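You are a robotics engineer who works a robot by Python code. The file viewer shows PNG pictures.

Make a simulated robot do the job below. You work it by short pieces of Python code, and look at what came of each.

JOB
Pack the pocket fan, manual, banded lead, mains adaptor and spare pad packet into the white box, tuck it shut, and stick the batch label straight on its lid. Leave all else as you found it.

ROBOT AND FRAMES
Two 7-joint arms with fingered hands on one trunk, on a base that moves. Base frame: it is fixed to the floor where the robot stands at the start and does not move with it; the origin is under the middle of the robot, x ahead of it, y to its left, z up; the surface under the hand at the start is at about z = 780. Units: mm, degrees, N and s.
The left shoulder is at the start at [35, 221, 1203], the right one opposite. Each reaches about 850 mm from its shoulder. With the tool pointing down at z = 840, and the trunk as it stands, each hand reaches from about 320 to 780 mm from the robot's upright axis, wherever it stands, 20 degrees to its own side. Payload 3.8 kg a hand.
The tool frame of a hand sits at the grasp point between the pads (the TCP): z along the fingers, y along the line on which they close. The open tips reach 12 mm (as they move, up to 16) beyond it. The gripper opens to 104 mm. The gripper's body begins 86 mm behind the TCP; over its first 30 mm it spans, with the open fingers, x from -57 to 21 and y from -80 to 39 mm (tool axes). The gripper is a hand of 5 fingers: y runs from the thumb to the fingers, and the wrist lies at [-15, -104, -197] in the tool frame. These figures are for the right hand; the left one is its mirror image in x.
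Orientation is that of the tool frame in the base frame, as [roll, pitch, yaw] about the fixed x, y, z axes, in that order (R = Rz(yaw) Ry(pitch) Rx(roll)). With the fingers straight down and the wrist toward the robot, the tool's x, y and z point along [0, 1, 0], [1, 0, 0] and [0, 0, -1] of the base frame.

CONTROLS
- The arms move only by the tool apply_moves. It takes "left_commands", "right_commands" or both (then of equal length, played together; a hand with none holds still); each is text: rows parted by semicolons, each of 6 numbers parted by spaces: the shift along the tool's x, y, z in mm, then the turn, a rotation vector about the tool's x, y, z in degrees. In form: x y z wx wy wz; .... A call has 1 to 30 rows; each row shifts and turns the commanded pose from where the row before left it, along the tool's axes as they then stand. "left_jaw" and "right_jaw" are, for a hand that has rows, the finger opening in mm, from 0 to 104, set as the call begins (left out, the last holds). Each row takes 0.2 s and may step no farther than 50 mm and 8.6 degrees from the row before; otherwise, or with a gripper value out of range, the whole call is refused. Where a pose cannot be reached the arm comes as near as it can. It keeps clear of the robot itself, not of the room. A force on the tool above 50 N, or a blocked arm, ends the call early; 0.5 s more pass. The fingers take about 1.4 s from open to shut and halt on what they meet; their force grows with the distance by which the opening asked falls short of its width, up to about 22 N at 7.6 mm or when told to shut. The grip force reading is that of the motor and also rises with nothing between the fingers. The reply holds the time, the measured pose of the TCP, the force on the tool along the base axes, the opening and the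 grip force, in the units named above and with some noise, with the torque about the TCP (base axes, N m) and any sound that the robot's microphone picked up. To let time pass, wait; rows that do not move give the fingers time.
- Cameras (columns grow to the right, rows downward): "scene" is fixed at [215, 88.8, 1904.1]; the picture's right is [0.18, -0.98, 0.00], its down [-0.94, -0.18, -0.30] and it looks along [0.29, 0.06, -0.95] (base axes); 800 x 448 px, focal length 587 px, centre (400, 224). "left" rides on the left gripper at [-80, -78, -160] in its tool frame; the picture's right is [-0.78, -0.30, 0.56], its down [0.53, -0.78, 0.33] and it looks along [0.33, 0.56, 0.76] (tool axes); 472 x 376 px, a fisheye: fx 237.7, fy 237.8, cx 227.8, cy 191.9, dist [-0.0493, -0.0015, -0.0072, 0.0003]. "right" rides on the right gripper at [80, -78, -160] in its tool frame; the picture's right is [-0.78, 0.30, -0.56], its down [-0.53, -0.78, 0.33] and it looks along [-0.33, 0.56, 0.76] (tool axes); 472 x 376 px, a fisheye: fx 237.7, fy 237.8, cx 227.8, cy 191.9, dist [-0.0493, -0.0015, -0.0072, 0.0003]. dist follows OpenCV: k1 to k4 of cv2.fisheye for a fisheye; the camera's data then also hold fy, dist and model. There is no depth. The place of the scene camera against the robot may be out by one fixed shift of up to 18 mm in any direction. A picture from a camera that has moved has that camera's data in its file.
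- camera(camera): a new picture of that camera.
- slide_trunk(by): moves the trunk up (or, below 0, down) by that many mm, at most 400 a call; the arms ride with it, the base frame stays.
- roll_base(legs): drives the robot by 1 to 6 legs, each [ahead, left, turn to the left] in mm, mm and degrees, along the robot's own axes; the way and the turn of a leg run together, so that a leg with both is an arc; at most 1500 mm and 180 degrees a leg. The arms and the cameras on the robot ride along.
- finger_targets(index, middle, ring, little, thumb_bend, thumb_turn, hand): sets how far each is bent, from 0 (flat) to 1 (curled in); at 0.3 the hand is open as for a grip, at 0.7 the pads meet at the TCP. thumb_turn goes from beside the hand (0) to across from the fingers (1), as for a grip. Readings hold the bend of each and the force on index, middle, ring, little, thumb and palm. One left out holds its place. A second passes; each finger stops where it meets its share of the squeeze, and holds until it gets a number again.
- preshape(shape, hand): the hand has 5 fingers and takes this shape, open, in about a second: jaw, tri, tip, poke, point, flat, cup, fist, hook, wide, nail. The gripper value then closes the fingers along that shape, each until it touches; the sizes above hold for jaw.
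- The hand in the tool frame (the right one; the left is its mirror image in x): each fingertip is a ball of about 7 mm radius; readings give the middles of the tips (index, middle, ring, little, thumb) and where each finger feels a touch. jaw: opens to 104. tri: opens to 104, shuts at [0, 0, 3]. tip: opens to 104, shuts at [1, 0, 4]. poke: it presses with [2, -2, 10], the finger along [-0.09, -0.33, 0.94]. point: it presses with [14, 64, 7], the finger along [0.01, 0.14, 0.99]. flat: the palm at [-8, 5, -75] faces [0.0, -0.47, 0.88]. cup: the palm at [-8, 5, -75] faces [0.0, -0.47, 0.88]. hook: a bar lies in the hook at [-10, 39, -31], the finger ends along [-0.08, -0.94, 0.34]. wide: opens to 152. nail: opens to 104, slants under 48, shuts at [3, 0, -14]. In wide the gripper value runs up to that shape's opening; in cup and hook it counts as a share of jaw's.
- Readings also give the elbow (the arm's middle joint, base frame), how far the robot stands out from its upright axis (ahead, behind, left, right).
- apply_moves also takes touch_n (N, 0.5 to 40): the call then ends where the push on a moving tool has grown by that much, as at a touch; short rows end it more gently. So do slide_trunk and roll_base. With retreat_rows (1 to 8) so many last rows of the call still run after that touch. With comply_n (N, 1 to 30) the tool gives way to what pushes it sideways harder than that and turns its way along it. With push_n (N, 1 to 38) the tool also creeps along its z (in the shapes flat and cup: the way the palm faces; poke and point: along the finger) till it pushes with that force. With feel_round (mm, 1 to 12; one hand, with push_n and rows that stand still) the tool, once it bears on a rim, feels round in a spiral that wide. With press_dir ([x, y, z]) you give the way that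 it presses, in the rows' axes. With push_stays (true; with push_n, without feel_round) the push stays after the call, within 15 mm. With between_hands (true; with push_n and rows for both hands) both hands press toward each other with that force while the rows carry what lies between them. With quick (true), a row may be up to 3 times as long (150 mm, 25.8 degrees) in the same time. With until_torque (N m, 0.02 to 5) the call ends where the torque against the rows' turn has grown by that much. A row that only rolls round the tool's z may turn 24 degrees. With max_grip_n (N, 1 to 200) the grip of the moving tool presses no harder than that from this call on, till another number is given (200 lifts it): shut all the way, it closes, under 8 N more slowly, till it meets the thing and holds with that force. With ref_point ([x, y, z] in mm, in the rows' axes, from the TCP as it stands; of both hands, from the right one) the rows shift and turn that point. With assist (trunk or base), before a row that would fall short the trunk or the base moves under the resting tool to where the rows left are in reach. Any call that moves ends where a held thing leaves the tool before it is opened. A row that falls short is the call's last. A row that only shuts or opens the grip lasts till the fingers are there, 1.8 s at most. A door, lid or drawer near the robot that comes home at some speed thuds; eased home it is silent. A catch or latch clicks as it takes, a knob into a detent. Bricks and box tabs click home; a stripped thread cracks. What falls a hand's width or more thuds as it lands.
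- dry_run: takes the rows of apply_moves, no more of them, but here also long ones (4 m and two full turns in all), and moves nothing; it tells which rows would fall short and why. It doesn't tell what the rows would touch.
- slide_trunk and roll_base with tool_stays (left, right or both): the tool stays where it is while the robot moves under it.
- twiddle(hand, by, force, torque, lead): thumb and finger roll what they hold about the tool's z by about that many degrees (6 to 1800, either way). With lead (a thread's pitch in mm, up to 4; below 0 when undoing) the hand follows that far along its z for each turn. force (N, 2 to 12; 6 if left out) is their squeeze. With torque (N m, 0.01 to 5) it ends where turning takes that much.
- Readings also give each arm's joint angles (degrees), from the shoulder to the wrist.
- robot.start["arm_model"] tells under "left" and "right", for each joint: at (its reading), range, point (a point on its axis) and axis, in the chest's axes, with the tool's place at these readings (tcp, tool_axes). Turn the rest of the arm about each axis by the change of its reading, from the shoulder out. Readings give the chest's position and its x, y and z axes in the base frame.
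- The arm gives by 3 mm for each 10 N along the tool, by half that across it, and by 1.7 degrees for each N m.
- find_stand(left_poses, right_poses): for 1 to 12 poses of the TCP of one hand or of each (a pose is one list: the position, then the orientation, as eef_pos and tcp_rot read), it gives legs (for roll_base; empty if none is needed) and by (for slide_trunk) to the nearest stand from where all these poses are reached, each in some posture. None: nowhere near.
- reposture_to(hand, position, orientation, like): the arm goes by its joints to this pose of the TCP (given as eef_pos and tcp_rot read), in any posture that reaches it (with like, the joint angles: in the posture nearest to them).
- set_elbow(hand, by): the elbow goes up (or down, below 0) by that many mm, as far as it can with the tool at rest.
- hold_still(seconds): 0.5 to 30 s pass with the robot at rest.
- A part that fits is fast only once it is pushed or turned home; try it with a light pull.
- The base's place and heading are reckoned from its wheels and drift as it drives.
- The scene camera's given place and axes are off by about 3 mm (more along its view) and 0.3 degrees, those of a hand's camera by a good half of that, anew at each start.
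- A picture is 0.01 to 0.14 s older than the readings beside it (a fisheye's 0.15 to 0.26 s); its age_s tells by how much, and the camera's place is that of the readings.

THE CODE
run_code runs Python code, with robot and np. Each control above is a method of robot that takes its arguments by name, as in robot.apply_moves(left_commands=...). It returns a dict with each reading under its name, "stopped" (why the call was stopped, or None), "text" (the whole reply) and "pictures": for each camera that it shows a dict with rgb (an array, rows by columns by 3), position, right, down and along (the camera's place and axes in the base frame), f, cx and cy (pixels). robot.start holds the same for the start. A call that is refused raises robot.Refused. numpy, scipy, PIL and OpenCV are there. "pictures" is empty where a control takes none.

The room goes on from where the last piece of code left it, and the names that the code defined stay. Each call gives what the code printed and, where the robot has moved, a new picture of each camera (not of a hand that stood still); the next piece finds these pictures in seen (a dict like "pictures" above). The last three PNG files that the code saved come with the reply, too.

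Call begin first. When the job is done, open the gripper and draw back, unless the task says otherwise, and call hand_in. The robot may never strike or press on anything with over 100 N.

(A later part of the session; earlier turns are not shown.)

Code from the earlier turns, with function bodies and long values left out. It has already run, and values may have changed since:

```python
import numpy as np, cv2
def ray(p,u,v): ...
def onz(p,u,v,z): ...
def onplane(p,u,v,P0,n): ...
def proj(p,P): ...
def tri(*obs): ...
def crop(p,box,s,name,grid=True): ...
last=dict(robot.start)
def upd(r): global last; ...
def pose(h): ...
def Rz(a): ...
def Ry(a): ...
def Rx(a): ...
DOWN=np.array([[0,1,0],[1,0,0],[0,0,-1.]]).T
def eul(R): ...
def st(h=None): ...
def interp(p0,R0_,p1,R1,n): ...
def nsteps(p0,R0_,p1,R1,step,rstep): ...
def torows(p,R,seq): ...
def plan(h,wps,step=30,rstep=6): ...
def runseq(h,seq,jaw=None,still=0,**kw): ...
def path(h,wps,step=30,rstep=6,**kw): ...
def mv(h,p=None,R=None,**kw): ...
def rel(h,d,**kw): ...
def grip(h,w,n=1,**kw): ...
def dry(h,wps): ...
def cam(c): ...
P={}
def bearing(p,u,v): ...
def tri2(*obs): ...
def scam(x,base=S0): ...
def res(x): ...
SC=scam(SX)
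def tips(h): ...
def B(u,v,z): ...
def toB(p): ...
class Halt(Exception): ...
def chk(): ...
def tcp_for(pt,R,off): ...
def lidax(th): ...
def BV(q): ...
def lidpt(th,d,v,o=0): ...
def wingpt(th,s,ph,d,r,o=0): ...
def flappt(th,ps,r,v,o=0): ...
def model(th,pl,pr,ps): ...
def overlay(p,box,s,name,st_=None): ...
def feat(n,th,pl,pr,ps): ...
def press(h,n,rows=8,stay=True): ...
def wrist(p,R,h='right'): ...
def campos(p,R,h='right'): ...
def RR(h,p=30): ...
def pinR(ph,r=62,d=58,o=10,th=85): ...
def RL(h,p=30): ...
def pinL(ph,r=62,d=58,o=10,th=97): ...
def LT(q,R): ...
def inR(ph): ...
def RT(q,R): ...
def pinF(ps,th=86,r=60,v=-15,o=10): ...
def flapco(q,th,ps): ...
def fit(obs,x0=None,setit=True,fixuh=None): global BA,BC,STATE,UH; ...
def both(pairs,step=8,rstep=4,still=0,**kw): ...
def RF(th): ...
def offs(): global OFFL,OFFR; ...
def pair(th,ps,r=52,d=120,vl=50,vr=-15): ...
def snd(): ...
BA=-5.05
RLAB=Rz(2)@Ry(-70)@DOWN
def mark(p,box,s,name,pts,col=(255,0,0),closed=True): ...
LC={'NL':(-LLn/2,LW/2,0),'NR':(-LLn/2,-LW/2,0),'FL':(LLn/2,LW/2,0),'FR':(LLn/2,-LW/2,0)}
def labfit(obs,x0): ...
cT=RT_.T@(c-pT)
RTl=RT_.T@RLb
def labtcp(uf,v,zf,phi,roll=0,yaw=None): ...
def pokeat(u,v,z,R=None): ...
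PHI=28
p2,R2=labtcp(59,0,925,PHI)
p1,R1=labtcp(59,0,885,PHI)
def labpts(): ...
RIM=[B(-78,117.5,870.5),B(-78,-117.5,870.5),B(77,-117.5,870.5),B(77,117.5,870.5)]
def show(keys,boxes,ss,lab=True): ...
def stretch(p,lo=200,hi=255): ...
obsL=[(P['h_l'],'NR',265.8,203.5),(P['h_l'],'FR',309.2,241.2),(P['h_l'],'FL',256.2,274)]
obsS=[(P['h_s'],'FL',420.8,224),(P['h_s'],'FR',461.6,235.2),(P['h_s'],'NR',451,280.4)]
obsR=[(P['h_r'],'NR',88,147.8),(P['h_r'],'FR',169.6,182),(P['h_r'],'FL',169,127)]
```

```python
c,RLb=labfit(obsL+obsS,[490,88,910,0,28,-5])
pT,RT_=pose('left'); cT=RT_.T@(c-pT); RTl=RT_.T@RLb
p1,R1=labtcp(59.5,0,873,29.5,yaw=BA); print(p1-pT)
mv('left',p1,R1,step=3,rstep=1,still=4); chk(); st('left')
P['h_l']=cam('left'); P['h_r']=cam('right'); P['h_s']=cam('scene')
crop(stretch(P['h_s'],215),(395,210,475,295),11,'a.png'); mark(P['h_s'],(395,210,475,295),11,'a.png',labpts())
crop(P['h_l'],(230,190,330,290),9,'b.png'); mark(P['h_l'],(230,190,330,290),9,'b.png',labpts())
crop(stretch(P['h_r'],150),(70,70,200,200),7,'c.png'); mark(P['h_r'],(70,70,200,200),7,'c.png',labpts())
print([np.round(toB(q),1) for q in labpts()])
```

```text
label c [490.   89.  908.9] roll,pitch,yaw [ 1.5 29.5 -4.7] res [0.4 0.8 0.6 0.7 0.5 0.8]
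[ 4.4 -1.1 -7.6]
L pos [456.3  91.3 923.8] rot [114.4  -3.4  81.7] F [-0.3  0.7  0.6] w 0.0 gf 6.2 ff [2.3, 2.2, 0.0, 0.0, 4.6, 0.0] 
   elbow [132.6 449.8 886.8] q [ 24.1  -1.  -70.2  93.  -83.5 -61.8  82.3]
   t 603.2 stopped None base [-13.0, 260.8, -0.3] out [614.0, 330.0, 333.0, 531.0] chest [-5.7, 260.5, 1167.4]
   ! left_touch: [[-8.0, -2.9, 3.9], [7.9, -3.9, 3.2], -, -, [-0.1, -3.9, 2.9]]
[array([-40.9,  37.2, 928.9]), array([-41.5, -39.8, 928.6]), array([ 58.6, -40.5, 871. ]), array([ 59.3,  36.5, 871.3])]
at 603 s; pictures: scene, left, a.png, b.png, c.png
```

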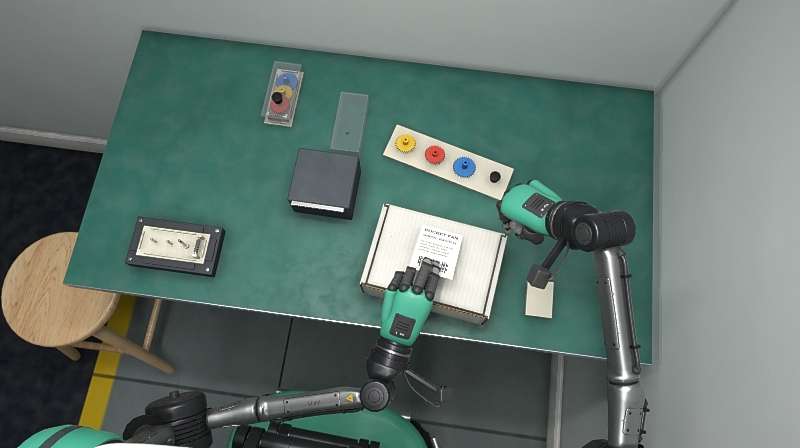

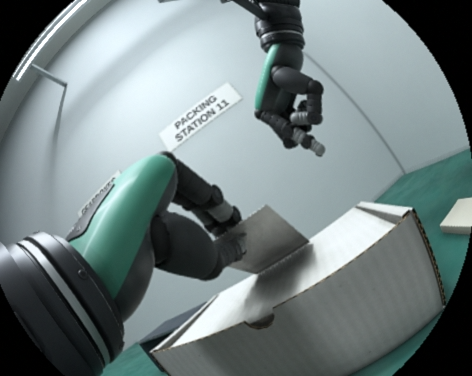

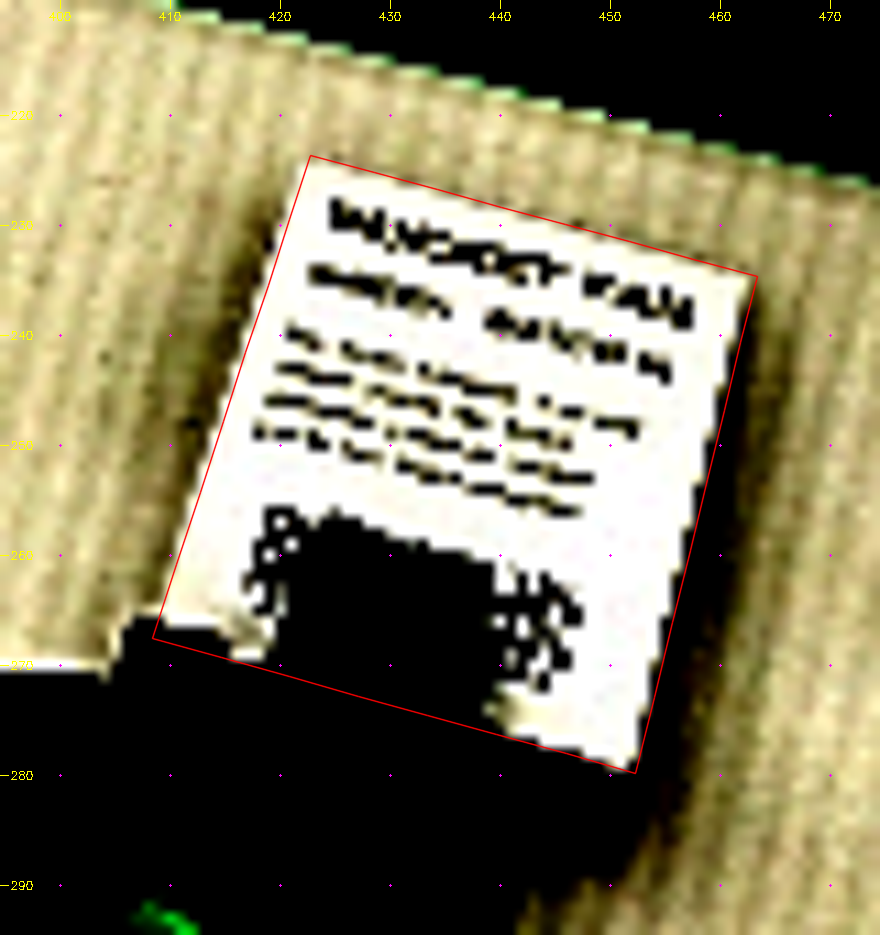

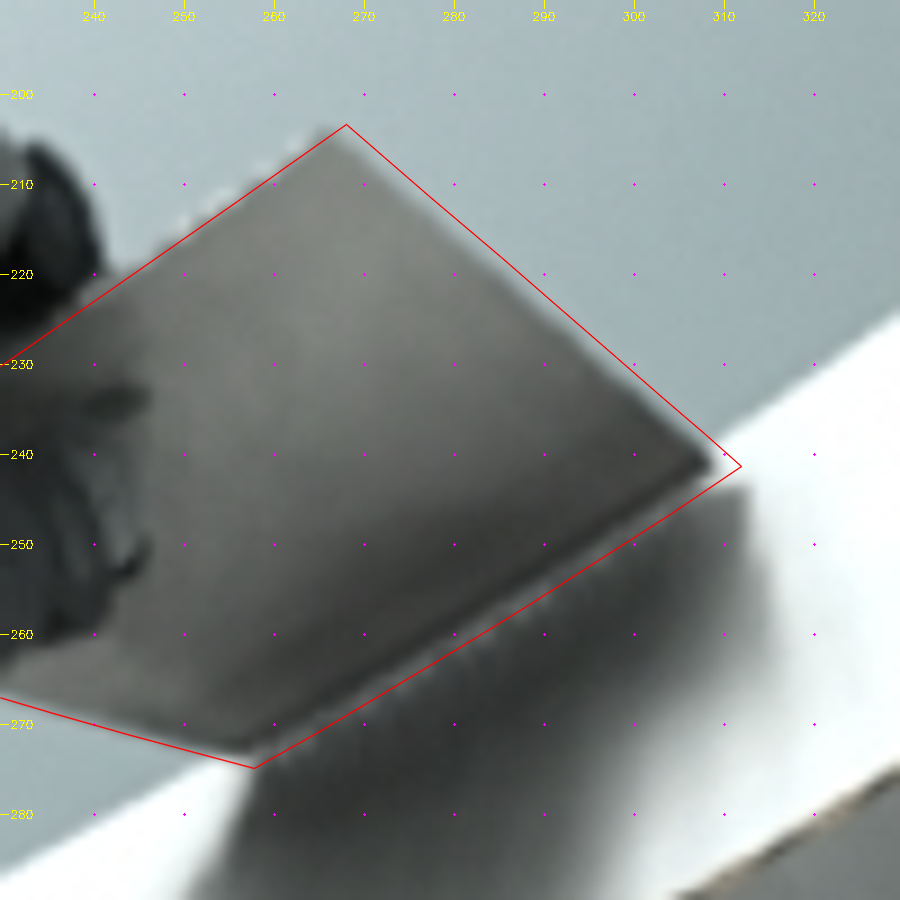

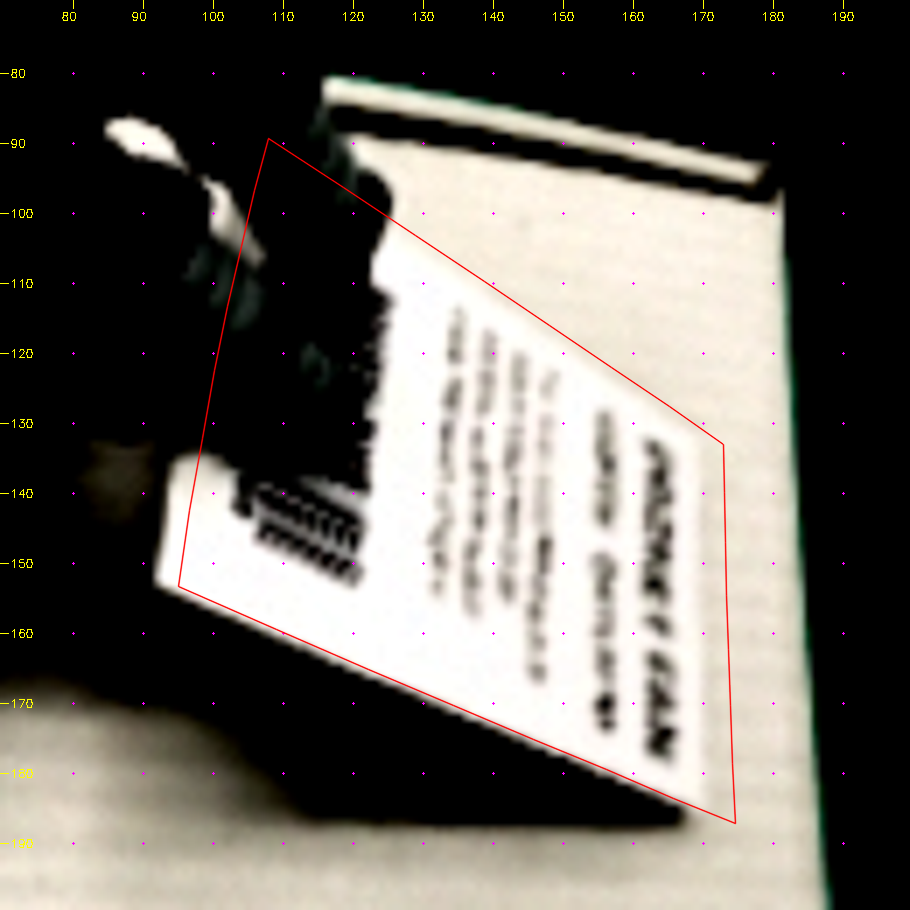

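```python
p1=pose('left')[0].copy(); p1[2]=924.3
def arc(phi): 
    return p1+Rz(BA)@np.array([-101*(np.cos(np.radians(phi))-np.cos(np.radians(29.5))),0,-3-101*(np.sin(np.radians(29.5))-np.sin(np.radians(phi)))])
path('left',[(arc(ph),R1) for ph in [29.5,26,22,19,16]],step=2,still=3,touch_n=2.5); st('left')
P['h_l']=cam('left'); P['h_r']=cam('right'); P['h_s']=cam('scene')
crop(stretch(P['h_s'],215),(395,210,475,295),11,'a.png')
crop(P['h_l'],(150,170,350,330),5,'b.png')
crop(P['h_r'],(10,50,210,210),5,'c.png')
```

```text
L pos [447.1  92.8 901.3] rot [114.3  -3.1  82.4] F [0.5 0.1 0.3] w 0.0 gf 6.1 ff [2.4, 2.4, 0.1, 0.1, 4.6, 0.0] 
   elbow [122.5 448.5 886.2] q [ 23.   -0.8 -71.8  90.  -86.6 -63.7  86.9]
   t 607.2 stopped None base [-13.0, 260.8, -0.3] out [614.0, 330.0, 333.0, 531.0] chest [-5.7, 260.5, 1167.4]
   ! left_touch: [[-7.7, -2.6, 4.7], [7.9, -3.1, 3.9], -, -, [0.4, -4.3, 1.6]]
at 607 s; pictures: scene, left, a.png, b.png, c.png
```

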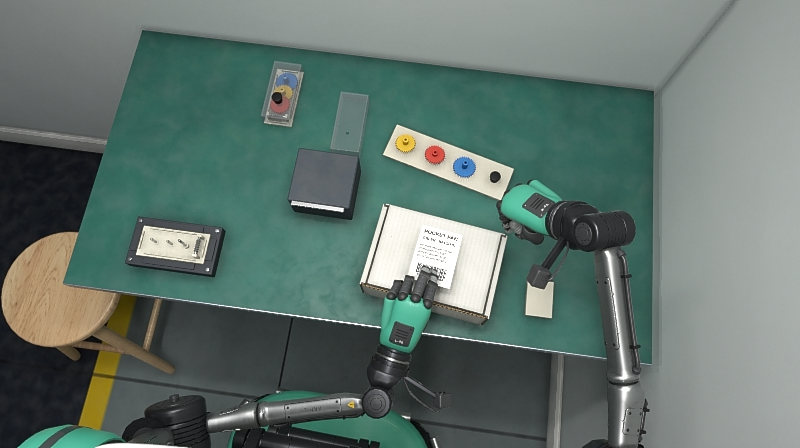

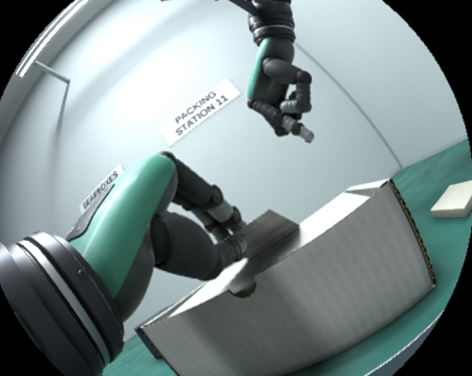

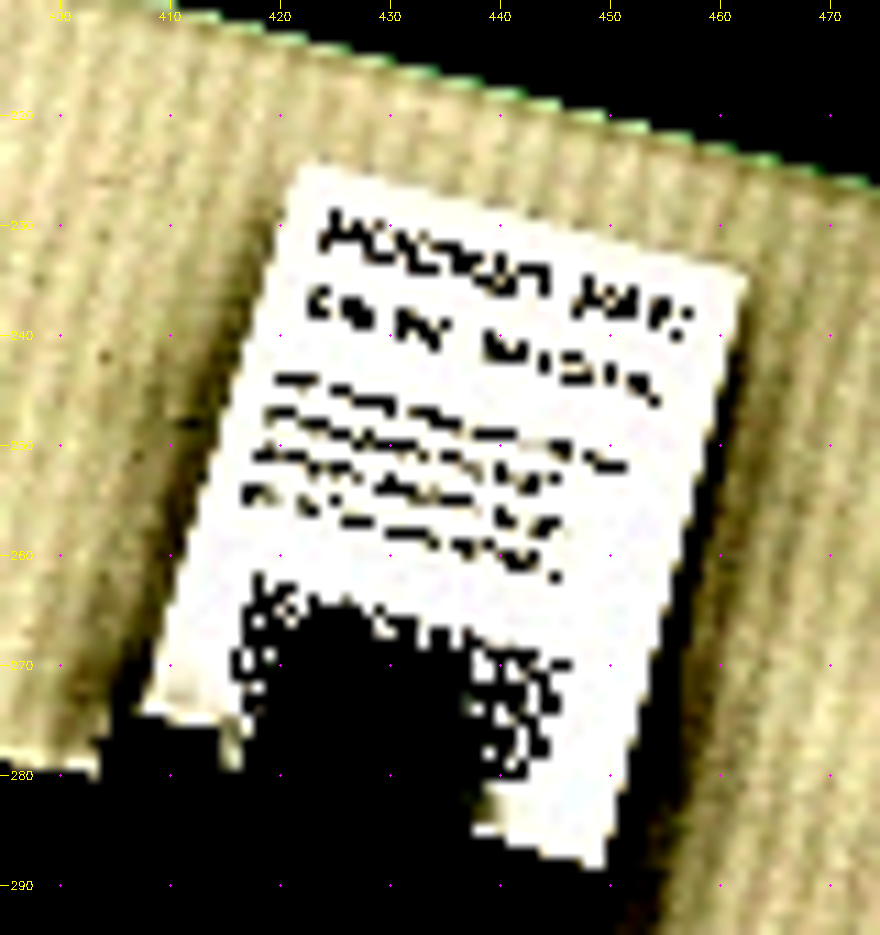

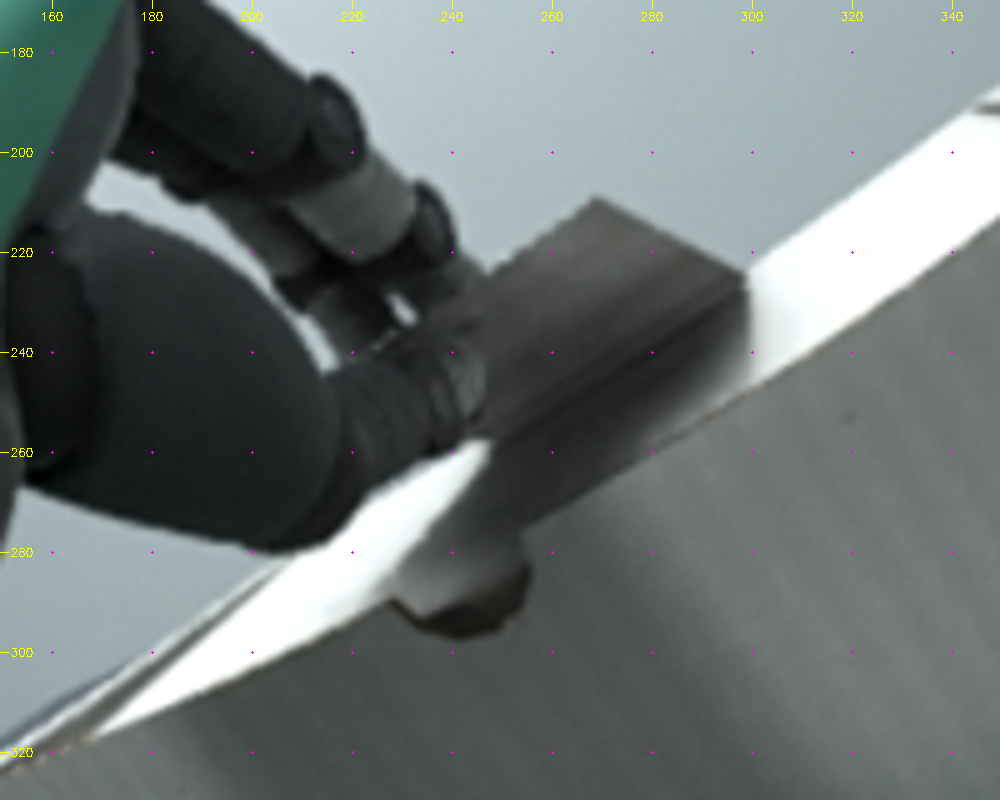

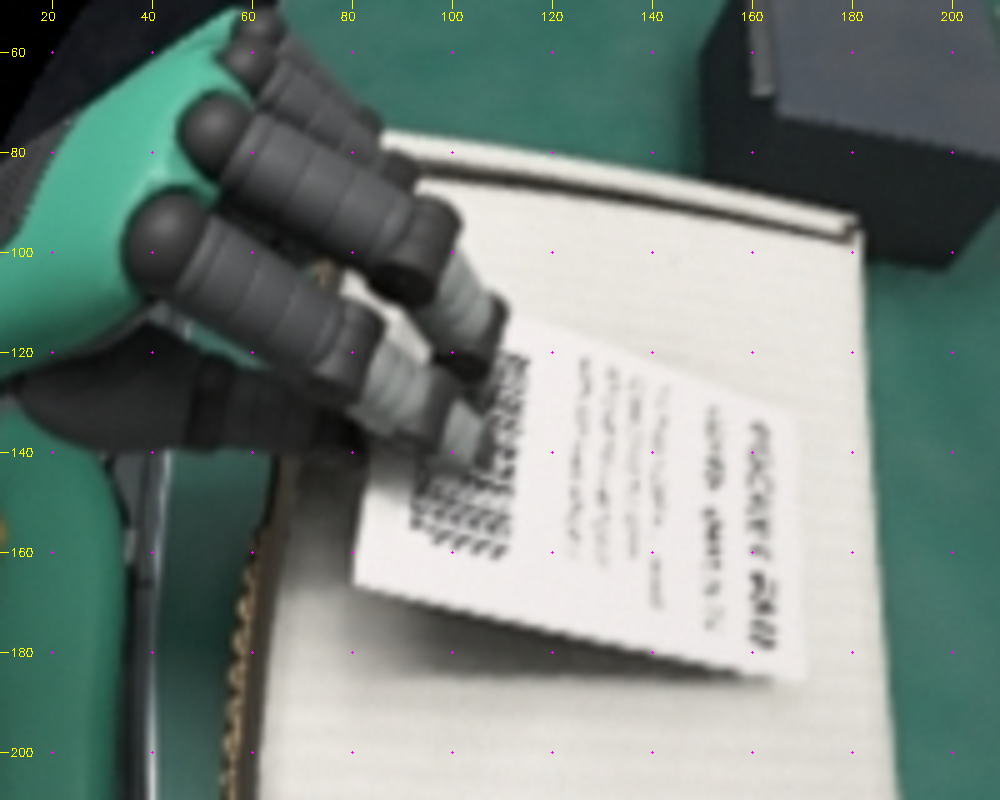

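```python
path('left',[(arc(ph),R1) for ph in [14,12,10.5]],step=1.5,still=3,touch_n=2); st('left')
path('right',[pokeat(50,-30,935),pokeat(48,0,905),pokeat(48,0,892)],step=15,still=3); chk()
st('right'); print(toB(tips('right')[0]))
P['h_l']=cam('left'); P['h_r']=cam('right'); P['h_s']=cam('scene')
crop(stretch(P['h_s'],150),(395,210,475,295),11,'a.png')
crop(P['h_l'],(150,170,350,330),5,'b.png')
crop(stretch(P['h_r'],120),(40,120,280,340),4,'c.png')
```

```text
L pos [444.8  90.4 889.5] rot [113.8  -3.1  82.2] F [ 0.9 -0.2  0.9] w 0.0 gf 6.3 ff [2.6, 2.4, 0.0, 0.0, 4.8, 0.1] 
   elbow [121.  449.2 883.5] q [ 22.9  -0.8 -72.6  87.9 -88.3 -64.4  89.4]
   t 609.8 stopped None base [-13.0, 260.8, -0.3] out [614.0, 330.0, 333.0, 531.0] chest [-5.8, 260.5, 1167.4]
   ! left_touch: [[-7.9, -3.2, 4.4], [8.3, -4.2, 4.7], -, -, [0.3, -5.0, 1.3]]
R pos [534.4  84.  894.8] rot [-179.8    0.1  144.8] F [-0.5 -0.2 -0.1] w 0.0 gf 0.0 ff [0.0, 0.0, 0.1, 0.1, 0.0, 0.1] 
   elbow [ 202.9 -166.8 1035.5] q [ 54.5  48.5 -44.5  95.9  77.4 -68.  -22.6]
   t 612.5 stopped None base [-13.0, 260.8, -0.3] out [610.0, 330.0, 333.0, 505.0] chest [-5.7, 260.6, 1167.5]
   ! left_touch: [[-8.0, -1.8, 5.1], [8.6, -4.1, 5.3], -, -, [1.2, -5.4, 0.9]]
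[ 47.5   0.4 891.9]
at 613 s; pictures: scene, right, left, a.png, b.png, c.png
```

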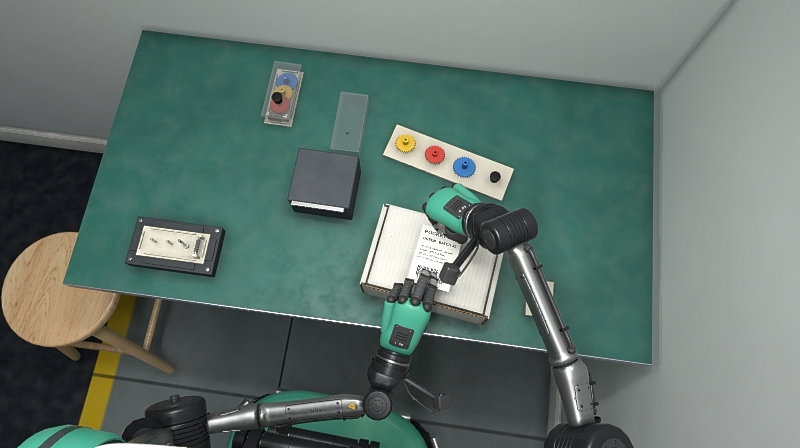

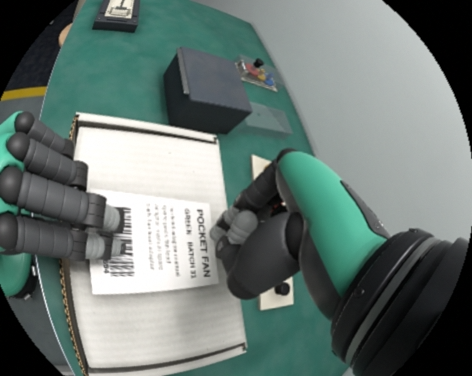

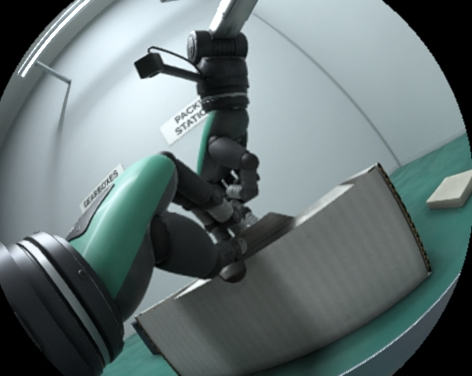

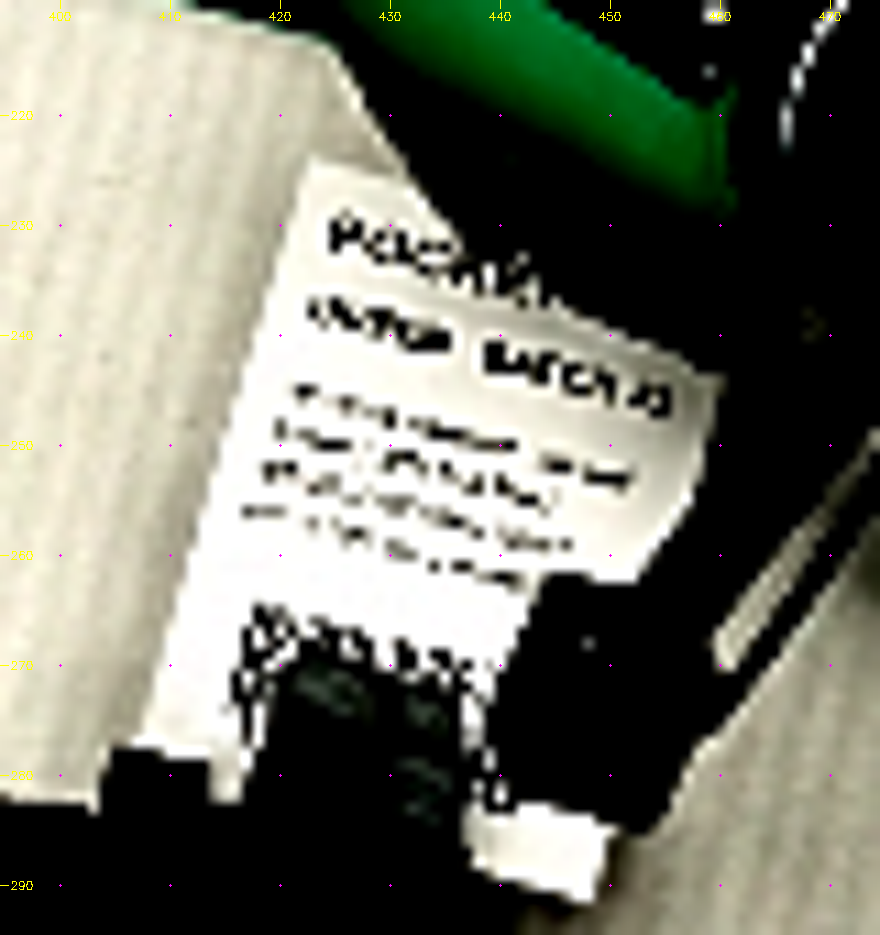

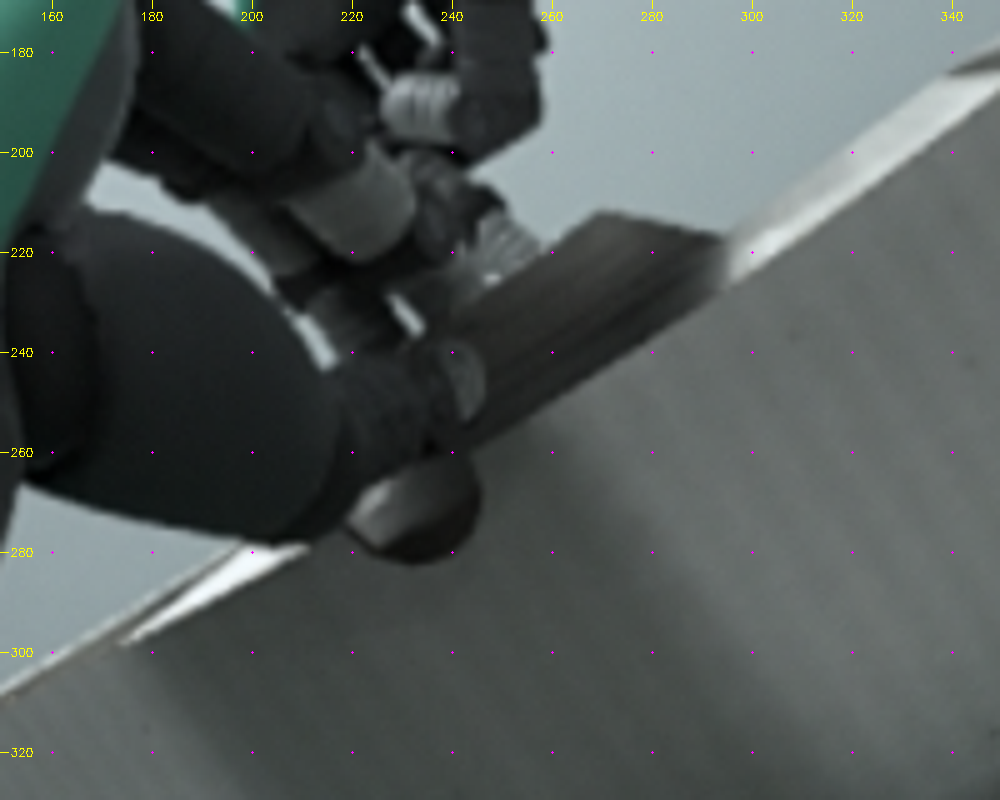

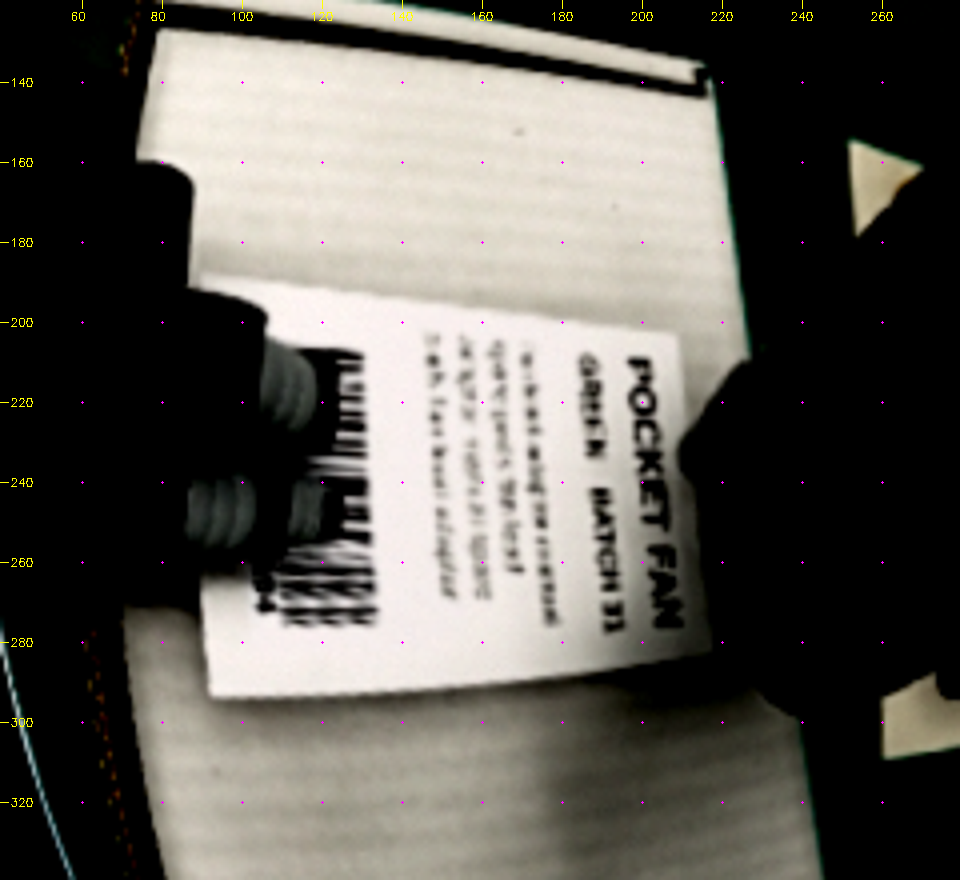

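```python
Rp=P['h_r']
a=toB(onz(Rp,208.6,203,869.5)); b=toB(onz(Rp,217.3,282.5,869.5)); print(a,b,np.degrees(np.arctan2(b[0]-a[0],a[1]-b[1])))
a=toB(onz(Rp,218.3,146,870)); b=toB(onz(Rp,245.3,339,870)); print(a,b,np.degrees(np.arctan2(b[0]-a[0],a[1]-b[1])))
c_=toB(onz(Rp,92.2,293.6,889.5)); print(c_)
path('right',[pokeat(44,-1,886)],step=4,still=2); chk()
p,R=pokeat(44,-1,877)
mv('right',p,R,step=1,touch_n=1.2)
print(last['stopped'],toB(tips('right')[0]),last['right_contact_force'],last['right_finger forces'],last['right_touch'],snd())
```

```text
[ 55.7  36.7 869.5] [ 54.4 -39.3 869.5] -1.0272455166956453
[ 75.8 103.3 870. ] [  76.2 -102.8  870. ] 0.1246067366694043
[-57.2 -39.1 889.5]
STOP: stopped in row 10 (right hand): the force on the tool changed by as much as was asked; the commanded pose now lies on the row's line, as far along as the tool got
stopped in row 10 (right hand): the force on the tool changed by as much as was asked; the commanded pose now lies on the row's line, as far along as the tool got [ 45.   -2.3 880.7] [1.3, 0.3, 0.6] [0.6, 0.0, 0.0, 0.0, 0.1, 0.1] [[5.7, 3.7, 10.8], None, None, None, None] []
at 616 s; pictures: scene, right
```

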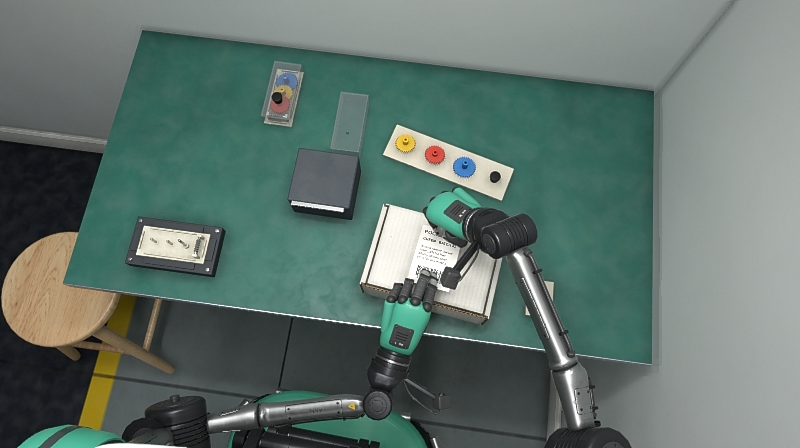

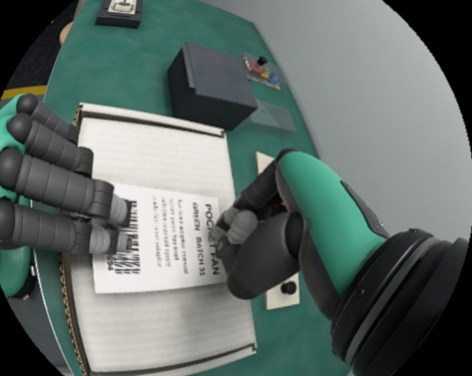

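```python
press('right',1.5,rows=5,stay=True)
print(last['stopped'],toB(tips('right')[0]),last['right_mean force'],last['right_finger forces'],snd())
upd(robot.finger_targets(index=0.56,middle=0.56,hand='left'))
print(last['stopped'],last['left_fingertips'],last['left_finger forces'],last['left_bend'],toB(tips('right')[0]),last['right_finger forces'],snd())
P['h_l']=cam('left'); P['h_r']=cam('right')
crop(P['h_l'],(150,170,350,330),5,'b.png')
crop(stretch(P['h_r'],60),(40,120,280,340),4,'c.png')
```

```text
None [ 47.1   1.5 881.3] [0.25, -0.2, 1.81] [1.6, 0.0, 0.0, 0.0, 0.1, 0.1] []
None [[-8.8, 9.0, 3.8], [6.9, 8.2, 3.4], [25.0, -4.0, -65.7], [36.3, -4.7, -71.2], [0.5, -9.4, 2.9]] [0.1, 0.0, 0.1, 0.0, 0.2, 0.1] [0.68, 0.68, 1.0, 1.0, 0.69, 1.0] [ 44.6   0.2 880.5] [1.6, 0.0, 0.0, 0.0, 0.0, 0.0] []
at 619 s; pictures: scene, left, b.png, c.png
```

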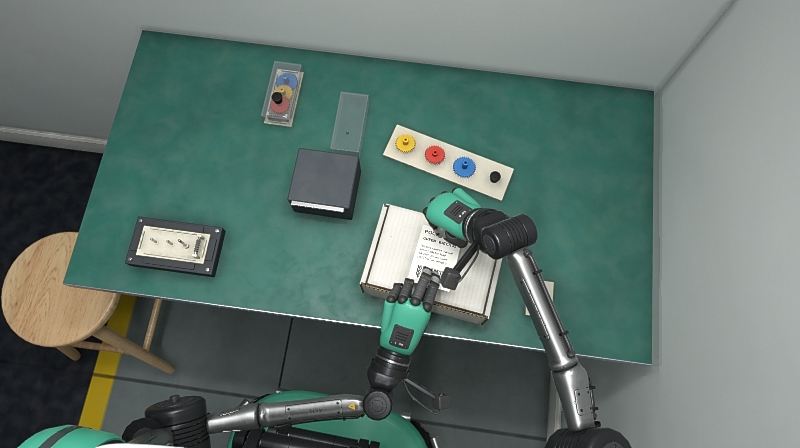

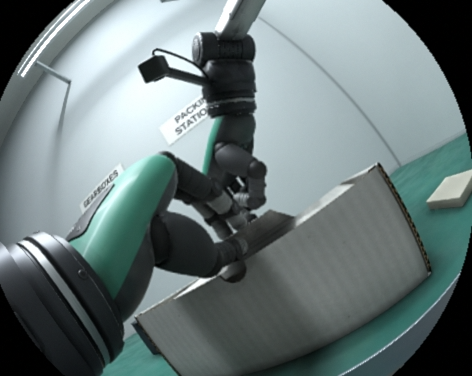

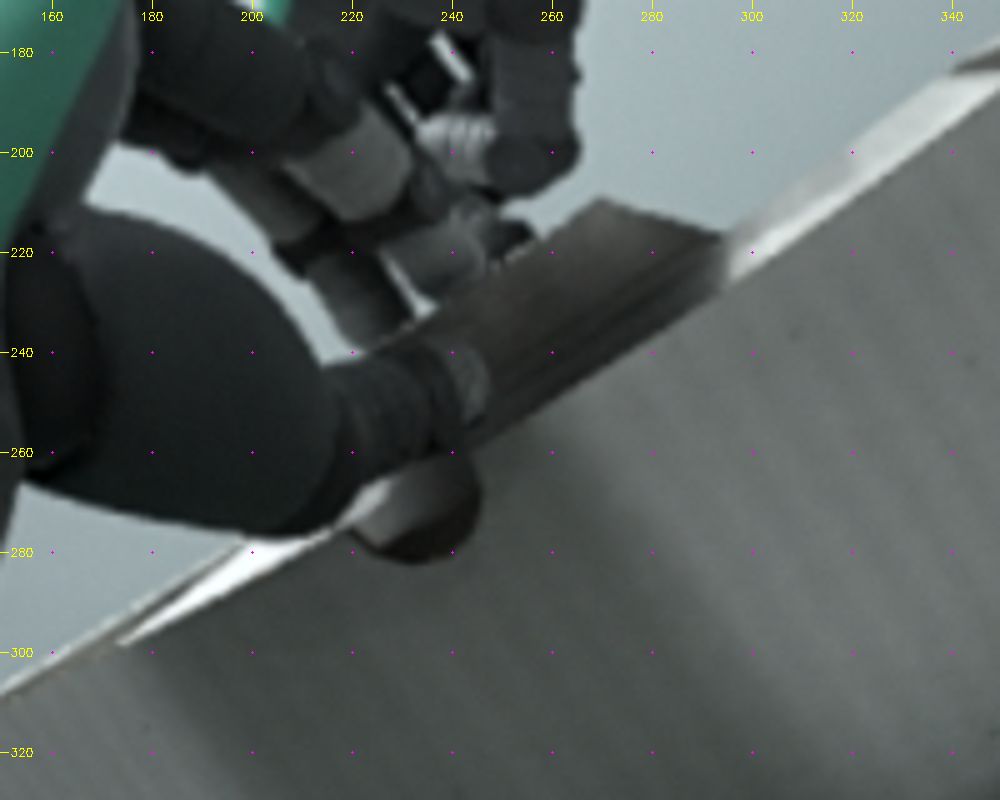

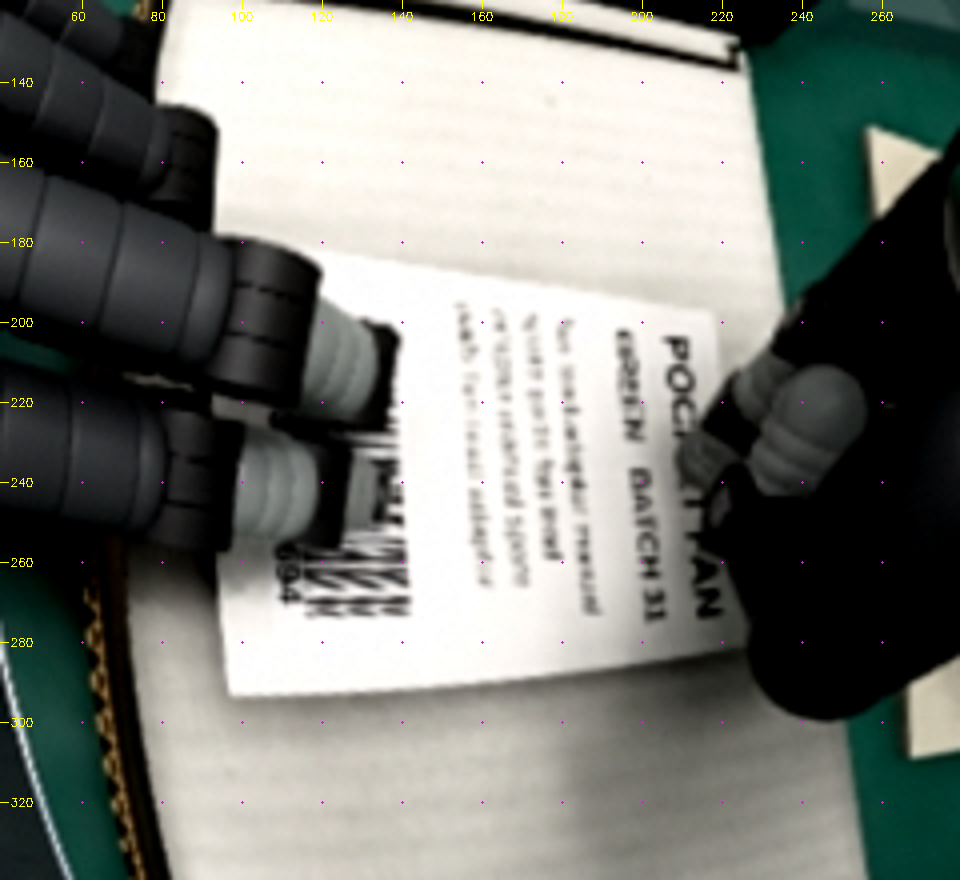

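```python
upd(robot.hold_still(seconds=1)); print(last['left_fingertips'])
pl0,Rl0=pose('left'); pl0=pl0.copy()
for du in [10,20,32]:
    mv('left',pl0+Rz(BA)@np.array([-du,0,0.5]),R1,step=2,still=1,touch_n=3)
    print(du,last['stopped'],toB(tips('left')[4]),last['left_finger forces'],toB(tips('right')[0]),last['right_finger forces'],snd())
    chk()
upd(robot.hold_still(seconds=1)); print(toB(tips('right')[0]),last['right_finger forces'],snd())
P['h_l']=cam('left'); P['h_r']=cam('right')
crop(P['h_l'],(150,170,350,330),5,'b.png')
crop(stretch(P['h_r'],100),(40,120,280,340),4,'c.png')
```

```text
[[-10.9, 18.1, 5.6], [6.2, 19.5, 5.6], [25.0, -4.0, -65.7], [36.3, -4.7, -71.2], [0.1, -10.7, 3.0]]
10 None [-51.5  -0.4 880.6] [0.0, 0.0, 0.1, 0.0, 0.0, 0.0] [ 44.9  -1.8 880.8] [0.6, 0.0, 0.1, 0.0, 0.0, 0.0] []
20 None [-63.4  -1.4 878.3] [0.0, 0.1, 0.0, 0.0, 0.1, 0.1] [ 45.7  -2.9 879.6] [0.9, 0.0, 0.0, 0.1, 0.1, 0.0] []
32 None [-71.6  -2.  879.7] [0.0, 0.1, 0.1, 0.0, 0.0, 0.1] [ 46.7   0.6 879.3] [0.1, 0.1, 0.1, 0.0, 0.1, 0.0] []
[ 46.7   0.5 879.1] [1.5, 0.0, 0.0, 0.0, 0.0, 0.0] []
at 626 s; pictures: scene, left, b.png, c.png
```

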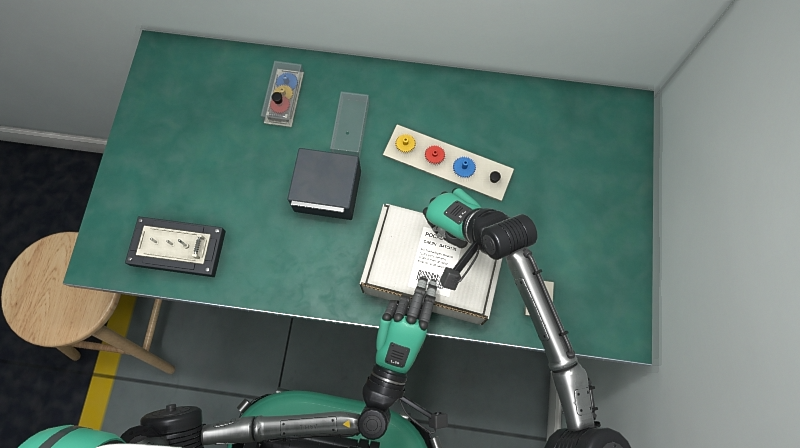

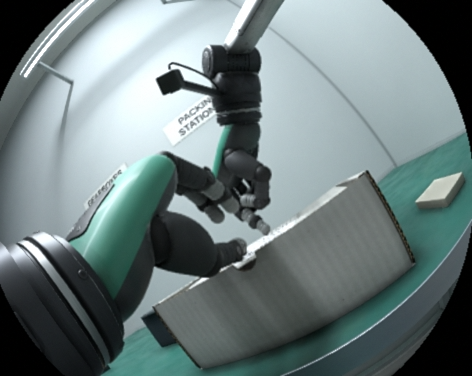

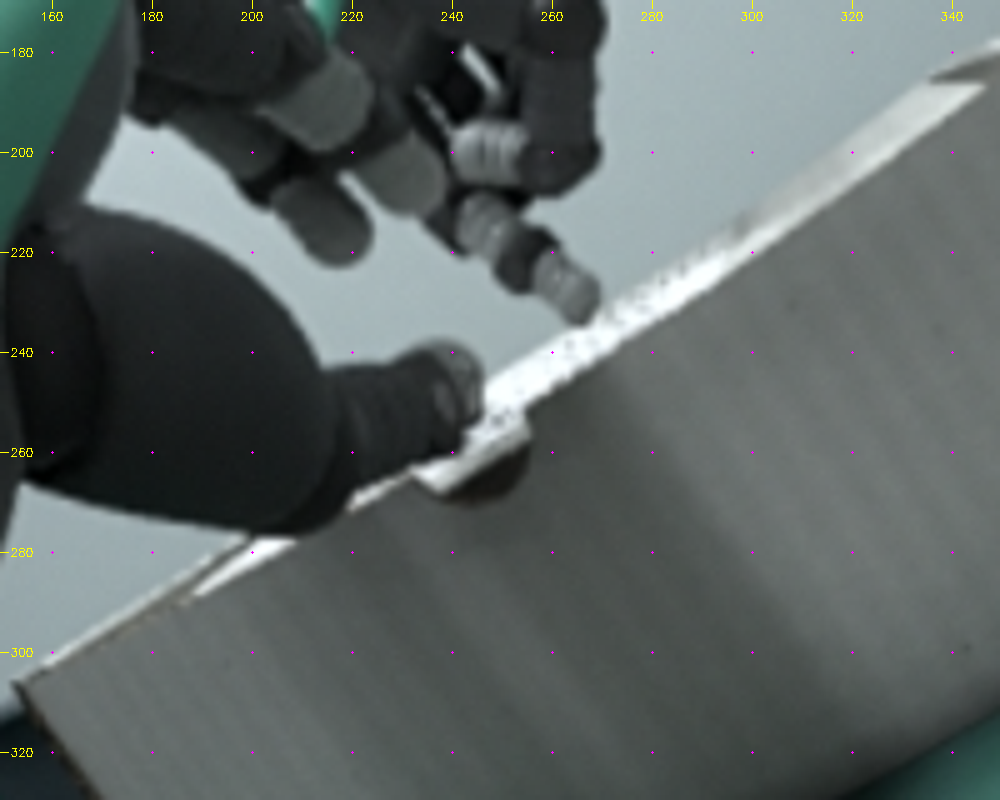

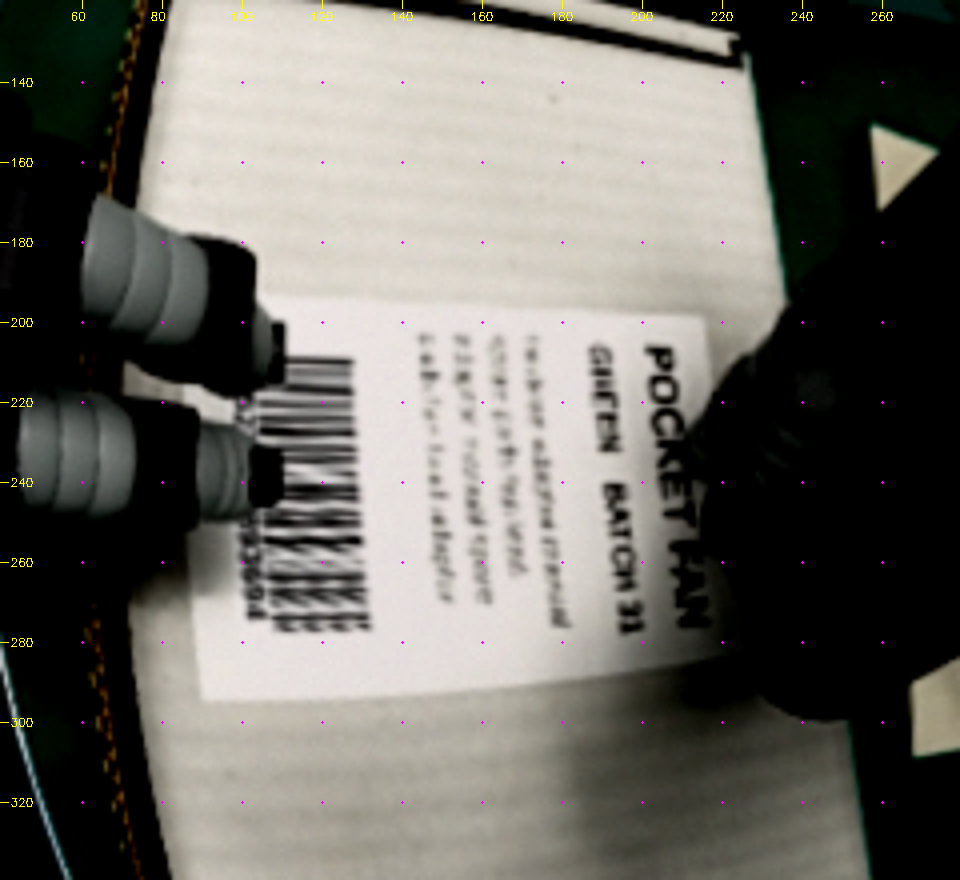

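```python
Rp=P['h_r']
def onlid(p,u,v,dz=0):
    z=868
    for _ in range(3):
        q=toB(onz(p,u,v,z)); z=867.4+0.034*q[0]+dz
    return q
def ang(a,b): return np.degrees(np.arctan2(b[1]-a[1],b[0]-a[0]))
a,b=onlid(Rp,110,193.7),onlid(Rp,215.5,198.5); print('left edge',a,b,ang(a,b))
a,b=onlid(Rp,90.3,294.7),onlid(Rp,205,285); print('right edge',a,b,ang(a,b))
a,b=onlid(Rp,226.7,140,0),onlid(Rp,256.5,339,0); print('back',a,b,ang(a,b)+90)
pl0=pose('left')[0]
wps=[(pl0+np.array([-12,5,25]),R1),(np.array([420,200,960]),Rz(-15)@Ry(-50)@DOWN),(np.array([440,300,960]),Rz(-30)@Ry(-25)@DOWN)]
r=dry('left',wps)
if 'every row' in r['text']: path('left',wps,step=20,rstep=5,max_grip_n=200)
st()
P['h_l']=cam('left'); P['h_r']=cam('right')
crop(stretch(P['h_r'],120),(40,110,280,370),4,'c.png')
```

```text
left edge [-42.   32.7 866. ] [ 52.3  34.3 869.2] 0.9706310035907587
right edge [-60.7 -43.1 865.3] [ 31.7 -41.1 868.5] 1.2769286738015517
back [ 74.8 101.2 869.9] [  75.8 -102.8  870. ] 0.2828449696720696
every row is in reach
left fingertips at the last pose, as now bent (base frame): [[459.0, 281.0, 966.0], [468.0, 296.0, 965.0], [423.0, 338.0, 1018.0], [426.0, 349.0, 1022.0], [431.0, 305.0, 953.0]]
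L pos [438.4 299.5 960.1] rot [154.8  -0.3  60.3] F [-0.3  0.2  0.3] w 20.9 gf 0.1 ff [0.1, 0.0, 0.0, 0.0, 0.0, 0.0] 
   elbow [142.8 663.1 957.8] q [ 29.6  42.1 -38.6 138.6  19.3 -64.6  34.9]
R pos [531.3  82.9 880.6] rot [179.8   0.2 145. ] F [0.7 0.2 1.6] w 0.0 gf 0.1 ff [1.3, 0.0, 0.0, 0.0, 0.0, 0.1] 
   elbow [ 198.1 -167.1 1031.7] q [ 52.3  48.9 -44.5  96.   77.1 -66.  -23.7]
   t 629.4 stopped None base [-13.0, 260.8, -0.3] out [607.0, 330.0, 472.0, 507.0] chest [-5.9, 261.6, 1166.6]
   ! right_touch: [[5.0, 1.6, 10.0], -, -, -, -]
at 629 s; pictures: scene, left, c.png
```

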